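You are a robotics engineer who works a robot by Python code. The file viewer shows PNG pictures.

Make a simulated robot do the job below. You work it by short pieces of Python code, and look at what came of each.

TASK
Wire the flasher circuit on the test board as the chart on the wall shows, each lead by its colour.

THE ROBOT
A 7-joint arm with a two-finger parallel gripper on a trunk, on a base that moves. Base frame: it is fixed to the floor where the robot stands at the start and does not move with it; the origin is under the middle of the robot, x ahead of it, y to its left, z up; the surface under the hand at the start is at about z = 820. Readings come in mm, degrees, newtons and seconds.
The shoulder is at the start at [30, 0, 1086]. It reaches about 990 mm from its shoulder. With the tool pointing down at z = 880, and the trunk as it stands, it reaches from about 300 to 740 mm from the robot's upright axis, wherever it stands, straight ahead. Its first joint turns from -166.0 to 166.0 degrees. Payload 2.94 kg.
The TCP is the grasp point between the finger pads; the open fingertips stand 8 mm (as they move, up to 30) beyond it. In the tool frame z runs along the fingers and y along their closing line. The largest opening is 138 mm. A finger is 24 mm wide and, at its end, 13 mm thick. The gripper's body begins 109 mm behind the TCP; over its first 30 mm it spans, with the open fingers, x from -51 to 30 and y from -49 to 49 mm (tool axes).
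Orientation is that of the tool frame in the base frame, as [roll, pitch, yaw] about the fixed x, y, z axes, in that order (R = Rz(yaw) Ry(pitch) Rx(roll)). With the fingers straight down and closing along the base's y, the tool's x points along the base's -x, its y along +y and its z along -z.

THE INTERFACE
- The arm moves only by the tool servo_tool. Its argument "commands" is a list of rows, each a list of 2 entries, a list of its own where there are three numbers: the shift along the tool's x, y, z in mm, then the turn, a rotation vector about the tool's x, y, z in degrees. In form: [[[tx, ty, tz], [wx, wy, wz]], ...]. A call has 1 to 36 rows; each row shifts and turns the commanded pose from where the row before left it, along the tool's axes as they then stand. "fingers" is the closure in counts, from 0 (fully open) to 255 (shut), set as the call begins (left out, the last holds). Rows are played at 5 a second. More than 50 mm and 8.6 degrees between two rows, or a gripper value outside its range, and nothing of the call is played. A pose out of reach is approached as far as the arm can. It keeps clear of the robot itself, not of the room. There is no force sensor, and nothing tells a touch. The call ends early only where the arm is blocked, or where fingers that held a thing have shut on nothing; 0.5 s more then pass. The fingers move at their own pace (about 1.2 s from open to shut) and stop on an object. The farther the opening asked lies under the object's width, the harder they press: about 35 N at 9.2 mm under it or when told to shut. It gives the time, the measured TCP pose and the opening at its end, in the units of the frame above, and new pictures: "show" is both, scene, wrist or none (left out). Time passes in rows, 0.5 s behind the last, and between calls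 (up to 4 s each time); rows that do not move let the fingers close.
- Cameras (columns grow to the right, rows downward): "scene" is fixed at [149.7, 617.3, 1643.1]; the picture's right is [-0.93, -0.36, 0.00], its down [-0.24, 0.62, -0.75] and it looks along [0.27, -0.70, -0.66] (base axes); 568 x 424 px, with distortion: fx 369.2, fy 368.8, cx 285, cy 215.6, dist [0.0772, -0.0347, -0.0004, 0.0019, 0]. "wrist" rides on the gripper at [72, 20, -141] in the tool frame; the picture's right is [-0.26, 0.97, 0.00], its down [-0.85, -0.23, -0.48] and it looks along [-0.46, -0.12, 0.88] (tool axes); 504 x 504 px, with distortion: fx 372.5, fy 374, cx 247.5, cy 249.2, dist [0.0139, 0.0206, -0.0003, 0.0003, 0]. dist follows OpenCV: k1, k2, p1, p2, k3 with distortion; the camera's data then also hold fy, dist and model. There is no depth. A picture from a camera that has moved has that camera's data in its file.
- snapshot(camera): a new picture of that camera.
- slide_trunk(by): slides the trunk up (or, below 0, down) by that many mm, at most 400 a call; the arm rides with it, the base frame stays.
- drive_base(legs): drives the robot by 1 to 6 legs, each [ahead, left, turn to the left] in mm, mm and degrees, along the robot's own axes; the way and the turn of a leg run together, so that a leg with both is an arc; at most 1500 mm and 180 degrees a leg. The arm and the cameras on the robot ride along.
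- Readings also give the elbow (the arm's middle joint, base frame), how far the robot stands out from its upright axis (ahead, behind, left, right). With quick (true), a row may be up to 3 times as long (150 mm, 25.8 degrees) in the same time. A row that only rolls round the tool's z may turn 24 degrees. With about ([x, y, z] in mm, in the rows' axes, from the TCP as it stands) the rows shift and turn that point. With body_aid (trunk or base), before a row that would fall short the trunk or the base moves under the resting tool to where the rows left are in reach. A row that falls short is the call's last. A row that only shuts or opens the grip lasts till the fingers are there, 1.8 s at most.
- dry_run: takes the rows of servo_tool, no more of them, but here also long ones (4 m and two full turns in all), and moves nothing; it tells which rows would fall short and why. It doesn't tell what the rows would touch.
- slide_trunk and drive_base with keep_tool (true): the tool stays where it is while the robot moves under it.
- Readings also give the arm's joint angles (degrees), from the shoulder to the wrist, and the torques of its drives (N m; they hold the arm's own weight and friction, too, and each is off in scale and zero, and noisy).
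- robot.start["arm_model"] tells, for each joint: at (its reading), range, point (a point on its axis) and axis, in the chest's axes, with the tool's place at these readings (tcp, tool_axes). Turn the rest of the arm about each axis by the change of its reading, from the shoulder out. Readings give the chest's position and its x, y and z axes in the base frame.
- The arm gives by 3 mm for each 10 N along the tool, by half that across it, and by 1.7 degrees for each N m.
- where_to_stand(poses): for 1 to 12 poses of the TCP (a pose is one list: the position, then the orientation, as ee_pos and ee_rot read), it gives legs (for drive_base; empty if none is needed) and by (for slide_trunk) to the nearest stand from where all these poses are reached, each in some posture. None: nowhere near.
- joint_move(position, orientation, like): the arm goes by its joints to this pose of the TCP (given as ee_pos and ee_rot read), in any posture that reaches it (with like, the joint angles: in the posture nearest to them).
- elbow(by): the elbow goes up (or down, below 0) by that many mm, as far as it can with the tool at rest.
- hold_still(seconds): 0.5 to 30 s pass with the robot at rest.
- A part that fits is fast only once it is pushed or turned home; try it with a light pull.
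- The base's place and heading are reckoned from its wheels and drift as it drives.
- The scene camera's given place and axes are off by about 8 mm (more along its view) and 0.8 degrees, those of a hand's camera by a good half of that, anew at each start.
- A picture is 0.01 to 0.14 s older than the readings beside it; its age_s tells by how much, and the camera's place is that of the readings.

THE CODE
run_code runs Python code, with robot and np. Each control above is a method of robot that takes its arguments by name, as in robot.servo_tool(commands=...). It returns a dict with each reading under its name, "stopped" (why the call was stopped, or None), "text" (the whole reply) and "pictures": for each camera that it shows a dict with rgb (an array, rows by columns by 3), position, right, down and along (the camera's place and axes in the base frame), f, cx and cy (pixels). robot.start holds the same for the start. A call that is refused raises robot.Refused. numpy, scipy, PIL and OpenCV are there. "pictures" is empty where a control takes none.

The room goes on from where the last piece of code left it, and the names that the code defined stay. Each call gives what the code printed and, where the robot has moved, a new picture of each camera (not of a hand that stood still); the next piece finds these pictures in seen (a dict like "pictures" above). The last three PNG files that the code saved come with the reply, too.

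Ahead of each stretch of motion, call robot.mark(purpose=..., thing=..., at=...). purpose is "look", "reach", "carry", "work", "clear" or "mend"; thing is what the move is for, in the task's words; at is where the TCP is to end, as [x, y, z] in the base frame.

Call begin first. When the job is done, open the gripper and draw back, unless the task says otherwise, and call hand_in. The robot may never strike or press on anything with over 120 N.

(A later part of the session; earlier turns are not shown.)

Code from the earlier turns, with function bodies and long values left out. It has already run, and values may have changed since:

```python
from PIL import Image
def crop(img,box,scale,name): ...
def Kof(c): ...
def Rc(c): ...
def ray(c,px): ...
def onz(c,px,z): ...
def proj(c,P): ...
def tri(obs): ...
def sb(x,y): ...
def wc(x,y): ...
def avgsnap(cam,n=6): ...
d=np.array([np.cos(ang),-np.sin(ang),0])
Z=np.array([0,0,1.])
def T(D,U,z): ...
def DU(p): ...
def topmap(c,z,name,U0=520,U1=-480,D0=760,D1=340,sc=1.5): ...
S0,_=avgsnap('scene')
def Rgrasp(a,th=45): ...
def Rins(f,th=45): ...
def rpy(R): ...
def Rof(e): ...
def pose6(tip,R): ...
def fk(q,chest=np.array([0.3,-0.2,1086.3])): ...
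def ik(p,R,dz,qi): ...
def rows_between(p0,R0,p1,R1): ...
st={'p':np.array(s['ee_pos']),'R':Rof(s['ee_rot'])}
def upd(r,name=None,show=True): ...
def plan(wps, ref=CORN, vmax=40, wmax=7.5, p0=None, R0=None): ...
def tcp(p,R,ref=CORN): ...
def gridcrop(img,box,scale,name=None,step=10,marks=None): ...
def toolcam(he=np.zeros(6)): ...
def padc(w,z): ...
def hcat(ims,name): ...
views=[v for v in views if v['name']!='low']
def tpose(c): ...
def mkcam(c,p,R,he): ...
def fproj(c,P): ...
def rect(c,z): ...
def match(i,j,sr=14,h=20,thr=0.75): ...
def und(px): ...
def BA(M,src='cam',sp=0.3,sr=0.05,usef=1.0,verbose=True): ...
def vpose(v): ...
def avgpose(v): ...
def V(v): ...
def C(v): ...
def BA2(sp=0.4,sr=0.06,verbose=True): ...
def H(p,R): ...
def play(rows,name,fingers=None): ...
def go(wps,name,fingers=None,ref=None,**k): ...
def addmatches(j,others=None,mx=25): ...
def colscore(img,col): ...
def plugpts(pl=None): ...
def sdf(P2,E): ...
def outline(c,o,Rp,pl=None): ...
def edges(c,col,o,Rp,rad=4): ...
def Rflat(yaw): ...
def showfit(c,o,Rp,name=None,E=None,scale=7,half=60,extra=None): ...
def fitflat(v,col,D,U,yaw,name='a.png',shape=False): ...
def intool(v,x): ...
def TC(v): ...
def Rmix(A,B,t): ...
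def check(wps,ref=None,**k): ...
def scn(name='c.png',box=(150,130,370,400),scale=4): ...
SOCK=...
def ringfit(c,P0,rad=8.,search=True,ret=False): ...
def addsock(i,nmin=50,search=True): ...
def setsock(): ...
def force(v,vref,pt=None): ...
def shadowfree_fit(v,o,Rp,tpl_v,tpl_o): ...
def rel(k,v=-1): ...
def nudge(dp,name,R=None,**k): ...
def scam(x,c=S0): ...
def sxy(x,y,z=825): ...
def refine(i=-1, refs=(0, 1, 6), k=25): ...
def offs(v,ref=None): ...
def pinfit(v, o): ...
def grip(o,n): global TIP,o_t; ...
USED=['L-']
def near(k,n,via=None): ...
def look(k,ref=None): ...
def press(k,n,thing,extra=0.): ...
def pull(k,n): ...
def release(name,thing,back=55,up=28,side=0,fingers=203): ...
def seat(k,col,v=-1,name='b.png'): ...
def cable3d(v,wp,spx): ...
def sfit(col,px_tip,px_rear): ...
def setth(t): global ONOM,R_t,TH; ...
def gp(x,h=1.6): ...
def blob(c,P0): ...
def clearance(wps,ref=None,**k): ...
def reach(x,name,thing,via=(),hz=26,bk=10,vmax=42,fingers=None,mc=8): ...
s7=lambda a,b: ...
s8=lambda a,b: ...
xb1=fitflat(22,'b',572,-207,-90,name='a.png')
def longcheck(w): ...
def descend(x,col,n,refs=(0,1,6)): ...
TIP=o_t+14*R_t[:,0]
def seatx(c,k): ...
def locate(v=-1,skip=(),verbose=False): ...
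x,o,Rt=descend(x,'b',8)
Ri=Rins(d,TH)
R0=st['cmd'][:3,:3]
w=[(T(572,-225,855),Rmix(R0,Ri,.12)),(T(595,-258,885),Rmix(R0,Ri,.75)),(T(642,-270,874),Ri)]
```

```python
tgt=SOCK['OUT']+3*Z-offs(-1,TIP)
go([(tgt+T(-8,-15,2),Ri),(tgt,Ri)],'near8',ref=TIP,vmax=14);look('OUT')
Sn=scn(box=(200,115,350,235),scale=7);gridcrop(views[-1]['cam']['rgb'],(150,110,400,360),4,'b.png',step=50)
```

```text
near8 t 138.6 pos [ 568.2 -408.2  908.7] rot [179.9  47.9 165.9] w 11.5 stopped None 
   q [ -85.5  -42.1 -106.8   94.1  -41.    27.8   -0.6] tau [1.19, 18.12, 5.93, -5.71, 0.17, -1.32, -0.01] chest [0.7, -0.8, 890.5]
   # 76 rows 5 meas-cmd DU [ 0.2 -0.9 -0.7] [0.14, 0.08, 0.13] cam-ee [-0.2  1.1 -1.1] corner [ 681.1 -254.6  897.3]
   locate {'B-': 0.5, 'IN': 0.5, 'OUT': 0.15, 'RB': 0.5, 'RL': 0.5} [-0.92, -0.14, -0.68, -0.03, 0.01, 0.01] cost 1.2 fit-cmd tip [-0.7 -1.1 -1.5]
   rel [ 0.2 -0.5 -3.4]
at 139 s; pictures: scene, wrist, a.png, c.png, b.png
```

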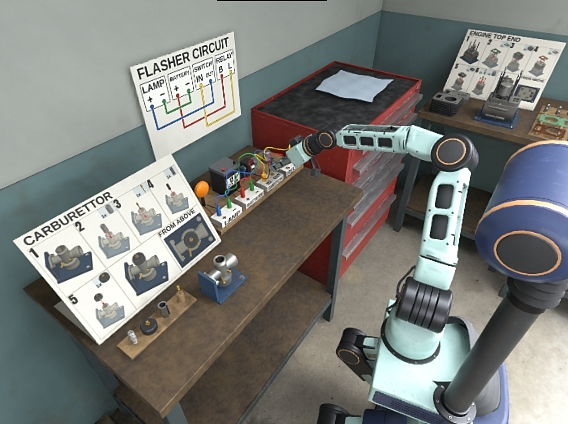

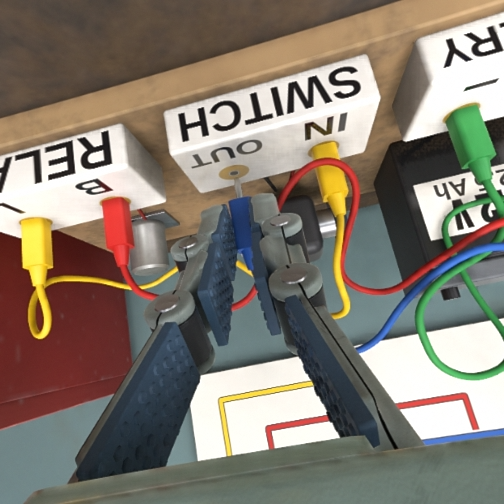

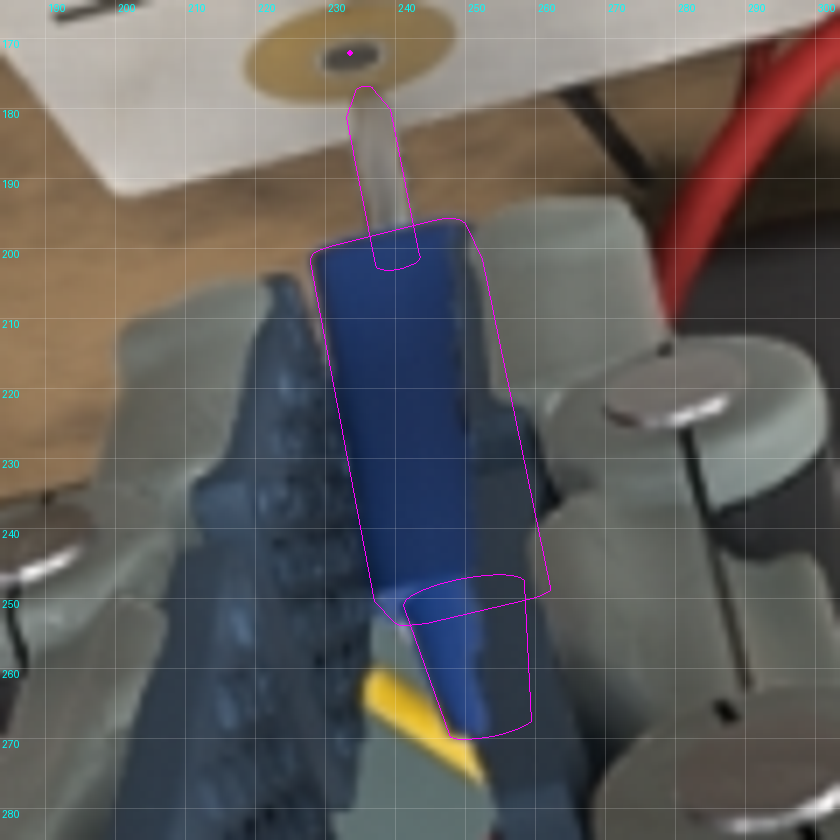

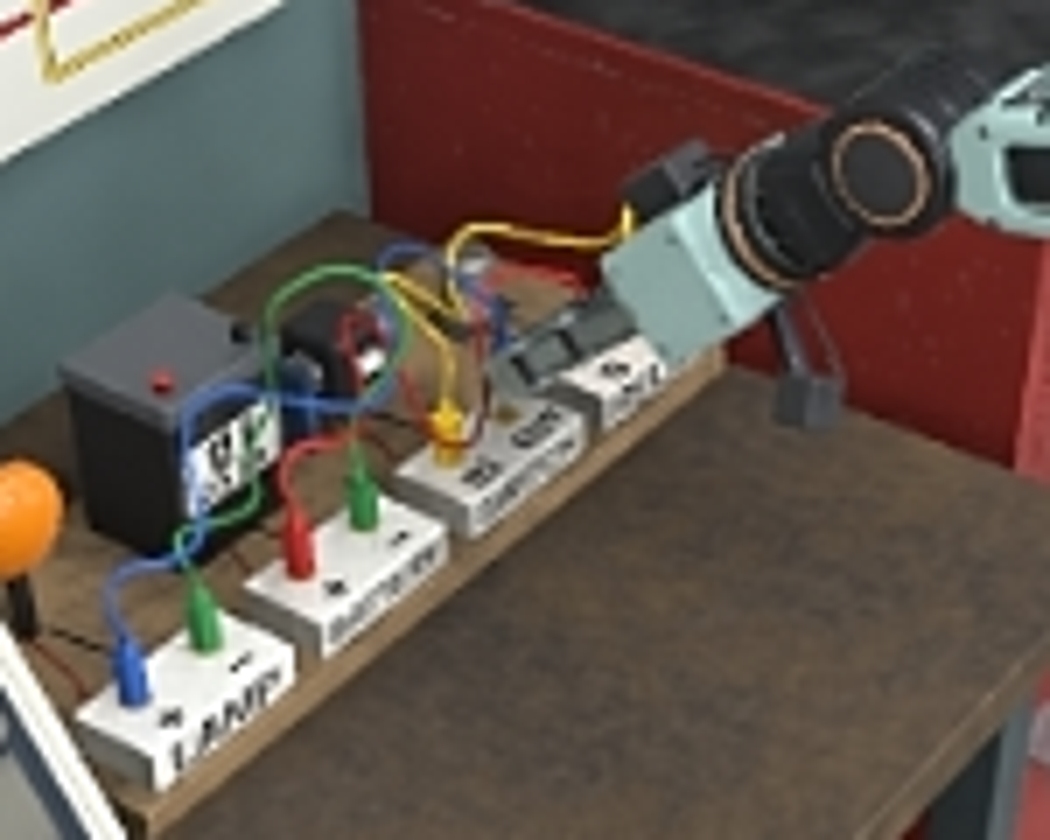

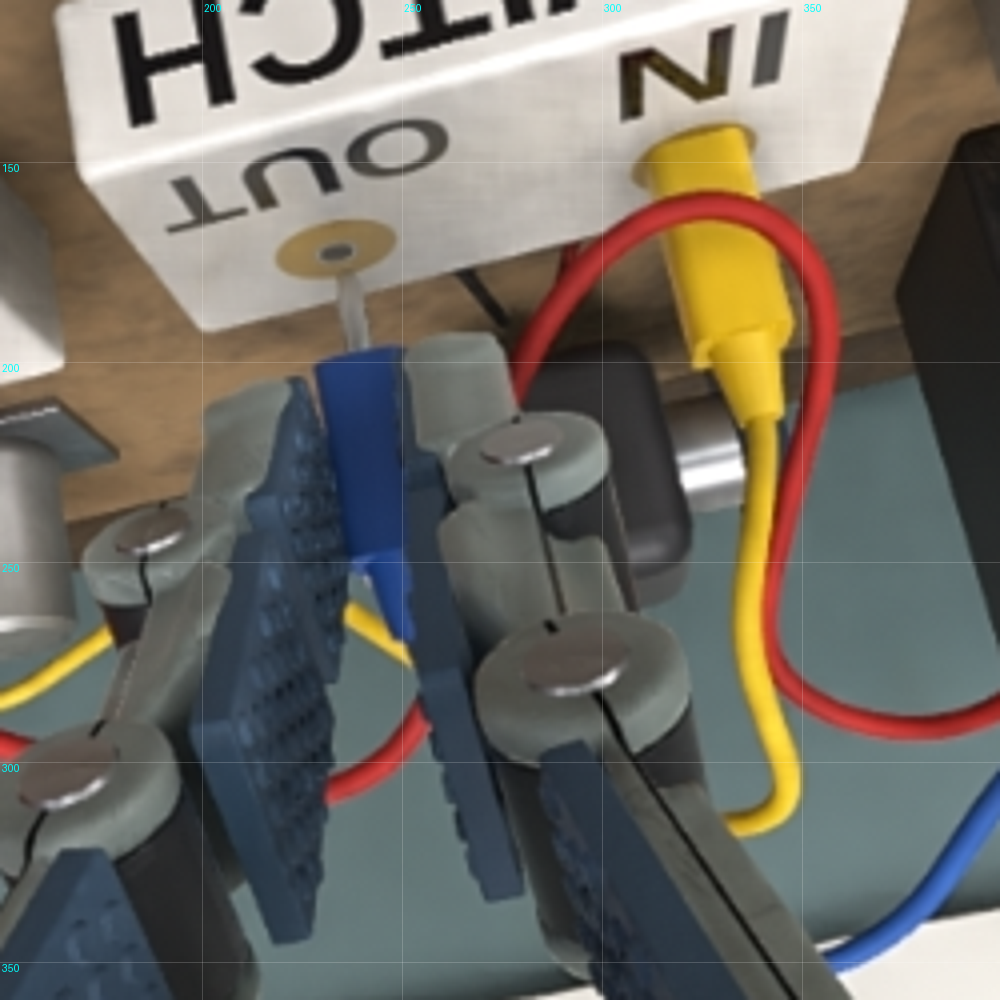

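```python
press('OUT',8,'blue plug into SWITCH OUT',extra=1.)
gridcrop(views[-1]['cam']['rgb'],(150,110,400,360),4,'b.png',step=50)
```

```text
in8a t 139.6 pos [ 568.5 -407.3  899.3] rot [-180.    48.3  165.9] w 11.5 stopped None 
   q [ -85.7  -42.4 -107.7   94.9  -41.6   26.3   -0.3] tau [0.85, 16.98, 4.15, -4.18, -0.03, -0.52, -0.01] chest [0.4, -0.7, 890.6]
   # 77 rows 3 meas-cmd DU [ 0.3 -0.5 -0.1] [0.0, -0.26, 0.17] cam-ee [ 0.1 -1.2  0.1] corner [ 681.7 -254.7  888.6]
   locate {'B-': 0.5, 'IN': 0.5, 'RB': 0.5, 'RL': 0.5} [-1.18, -0.62, -0.05, -0.0, 0.0, -0.01] cost 2.0 fit-cmd tip [-0.5 -1.3 -0.1]
   rel [-0.4  0.2  4.6] ('F', array([-1.2,  0.7,  4.6]))
in8b t 140.7 pos [ 568.2 -407.4  889.9] rot [-179.5   49.9  166.1] w 11.5 stopped None 
   q [ -85.8  -42.3 -109.5   97.2  -42.9   21.8    0.9] tau [-0.2, 6.97, -0.02, 0.9, 0.06, 3.6, -0.12] chest [-2.4, -0.0, 890.1]
   # 78 rows 5 meas-cmd DU [-0.7 -0.3 13.3] [-0.69, -1.84, -0.02] cam-ee [-1.1 -0.2 -1.3] corner [ 681.  -254.7  879.5]
   locate {'IN': 0.5, 'RB': 0.5, 'RL': 0.5} [-0.56, -0.54, -0.24, -0.02, 0.0, -0.0] cost 1.1 fit-cmd tip [ 0.4 -1.2 14. ]
   rel [-1.4  0.1 14.1] ('F', array([ 0.5,  0.1, 19.9]))
pull8 t 141.7 pos [ 569.7 -408.9  889.4] rot [179.8  48.  165.9] w 11.5 stopped None 
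   q [ -86.1  -42.5 -108.6   95.5  -42.    25.4    0.2] tau [1.47, 19.86, 6.44, -7.01, 0.08, -1.75, -0.1] chest [0.2, -0.1, 889.5]
   # 79 rows 4 meas-cmd DU [ 1.  -0.9 -4.7] [0.17, -0.04, 0.2] cam-ee [-1.   0.9  0.6] corner [ 682.4 -255.1  878.9]
   locate {'IN': 0.5, 'RB': 0.5, 'RL': 0.5} [-0.99, -0.26, 0.21, -0.01, 0.0, -0.02] cost 1.7 fit-cmd tip [ 0.1 -1.2 -4.5]
   rel [-1.1  0.1 14.1] ('F', array([ 1.1,  0.6, -3. ]))
HOLDS
at 142 s; pictures: scene, wrist, a.png, b.png
```

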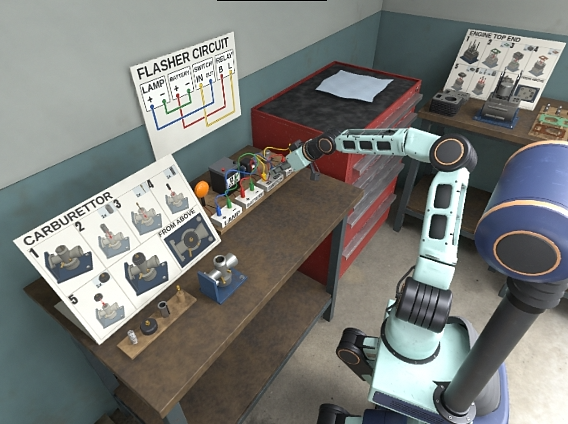

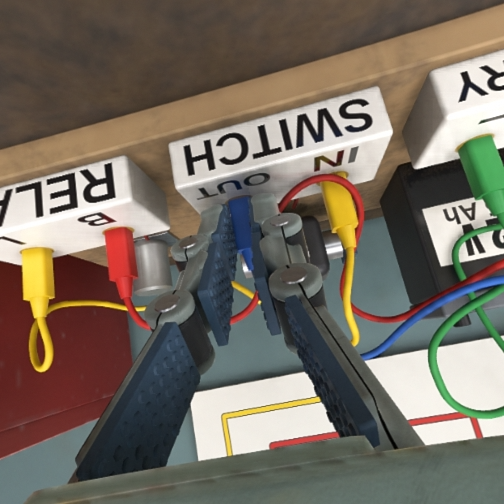

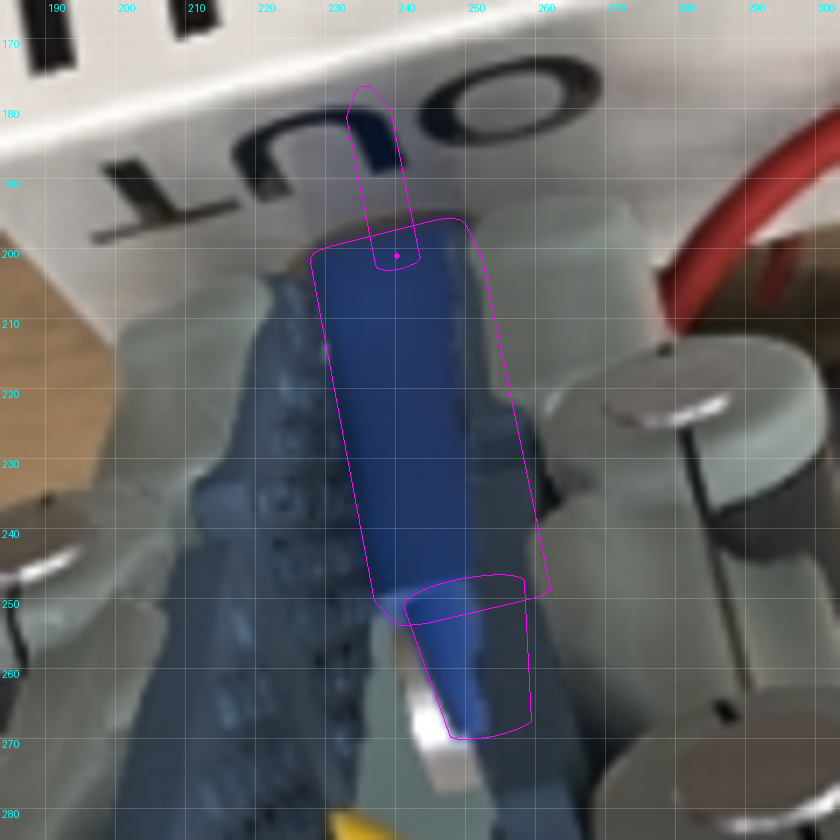

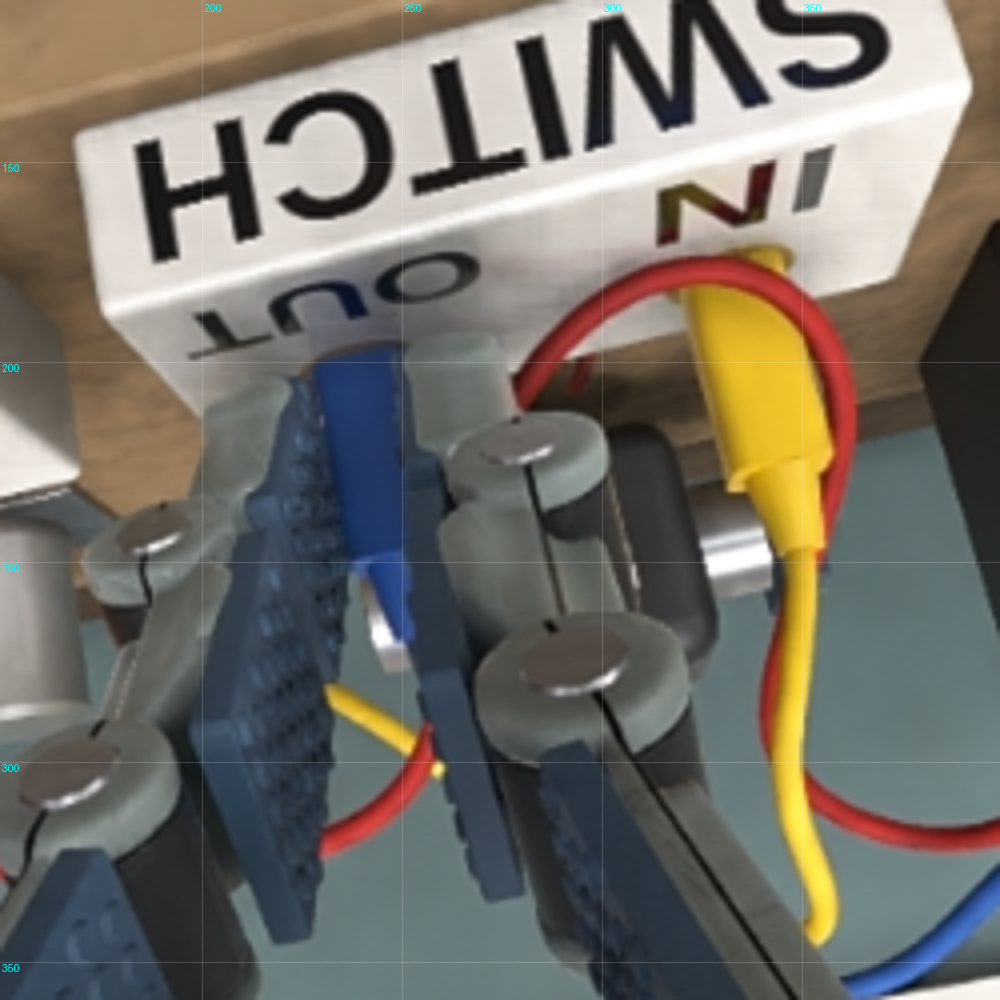

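```python
USED.append('OUT')
release('clr8','blue plug in SWITCH OUT',back=85,up=25,fingers=210);seat('OUT','b')
Rf=Rins(d,55);w=[(T(520,-215,965),Rf)]
if check(w,vmax=35):
    robot.mark(purpose='clear',thing='test board',at=tcp(*w[0]));go(w,'final',vmax=22,fingers=0)
Sn=scn(box=(180,115,330,245),scale=7);crop(views[-1]['cam']['rgb'],(0,100,504,420),3,'a.png')
```

```text
clr8 t 143.7 pos [ 486.7 -386.3  918.9] rot [-179.6   48.2  166. ] w 24.5 stopped None 
   q [-65.2 -38.5 -93.5 107.8 -37.3  25.9  -4.3] tau [0.4, 12.75, 5.23, -5.89, 0.11, -1.14, -0.1] chest [-0.3, 0.1, 889.9]
   # 80 rows 7 meas-cmd DU [ 0.  -0.5 -0.9] [-0.24, -0.11, -0.0] cam-ee [-1.6 -1.1 -0.7] corner [ 596.4 -254.9  907.8]
   locate {'B-': 0.5, 'IN': 0.5, 'RL': 0.5} [-0.7, -0.23, -0.5, -0.01, 0.0, 0.0] cost 0.6 fit-cmd tip [-0.5 -1.1 -1.3]
seat OUT side,height,turn [-0.04, 0.64, -3.61] 115
4 every row is in reach
final t 145.4 pos [ 425.8 -331.4  980.9] rot [-179.7   35.3  165.8] w 138.2 stopped None 
   q [-52.5 -31.9 -75.6 104.  -28.3  50.3  -4.8] tau [0.66, 7.95, 4.18, -6.31, 0.14, -0.73, -0.12] chest [-0.2, 0.1, 889.9]
   # 81 rows 6 meas-cmd DU [ 1.3 -0.7 -1.6] [-0.22, -0.28, -0.18] cam-ee [ 0.3  0.4 -0.5] corner [ 521.4 -215.8  963.5]
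at 145 s; pictures: scene, wrist, b.png, c.png, a.png
```

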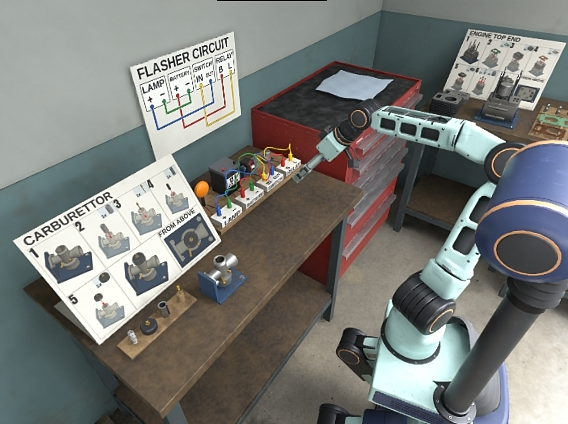

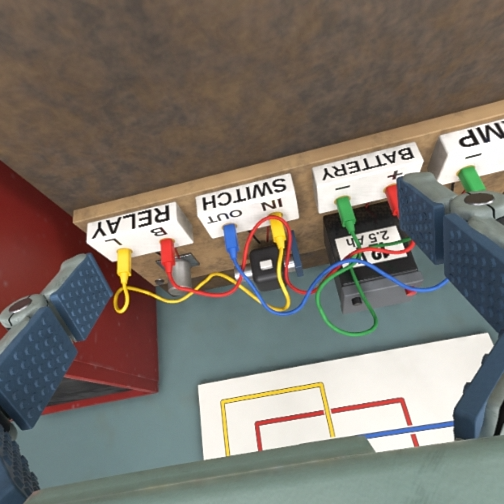

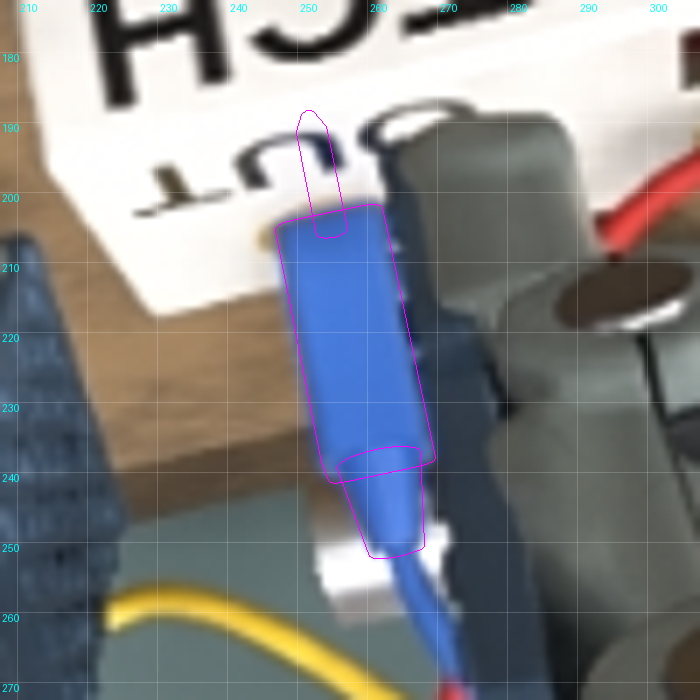

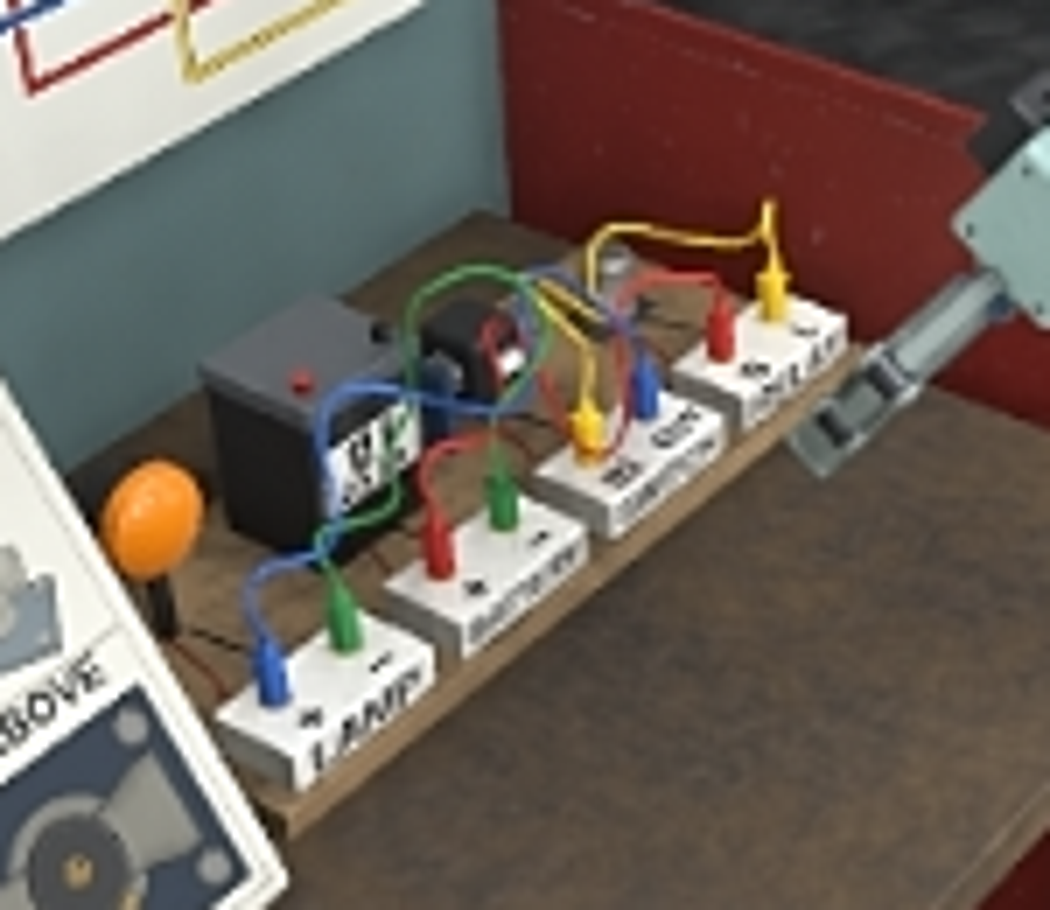

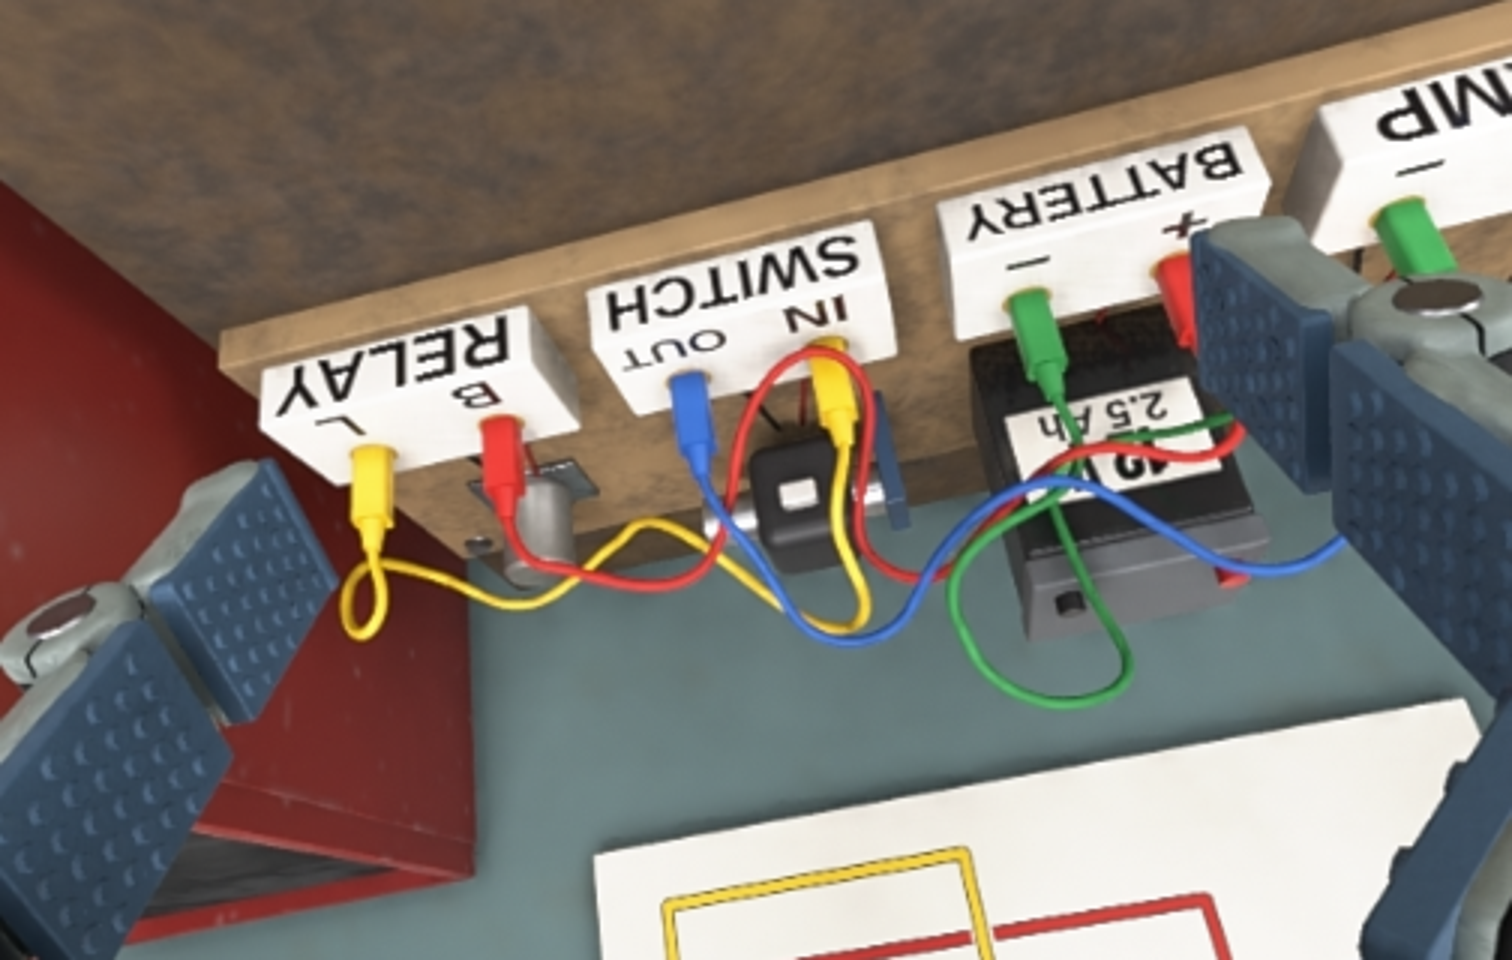

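```python
locate(skip=USED)
for i in (80,81): print(i,{k:(None if (x:=seatx(C(i),k)) is None else round(float(x[1]),2)) for k in SOCK})
df=np.abs(Sn['rgb'].astype(int)-S0['rgb']).max(2)
hcat([Image.fromarray(Sn['rgb']),Image.fromarray(np.clip(df*3,0,255).astype(np.uint8)).convert('RGB')],'a.png')
```

```text
locate {} [-0.7, 0.0, -0.4, 0.0, 0.0, 0.0] cost 0.0 fit-cmd tip [ 0.9 -1.1 -2. ]
80 {'L+': None, 'L-': None, 'B+': None, 'B-': 0.6, 'IN': -0.29, 'OUT': 0.6, 'RB': None, 'RL': -0.3}
81 {'L+': None, 'L-': None, 'B+': None, 'B-': None, 'IN': None, 'OUT': None, 'RB': None, 'RL': None}
at 145 s; pictures: a.png
```

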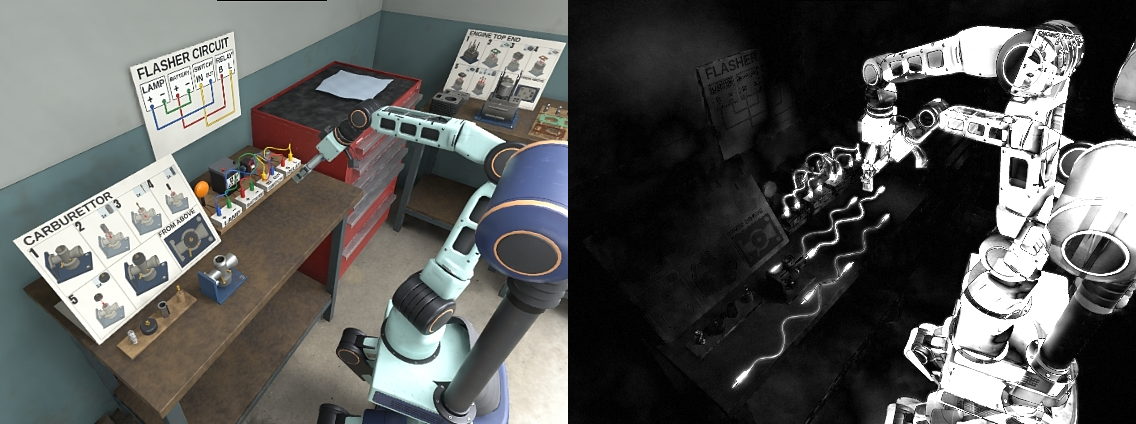

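Request:
hand_in()

```text
Handed in.
```

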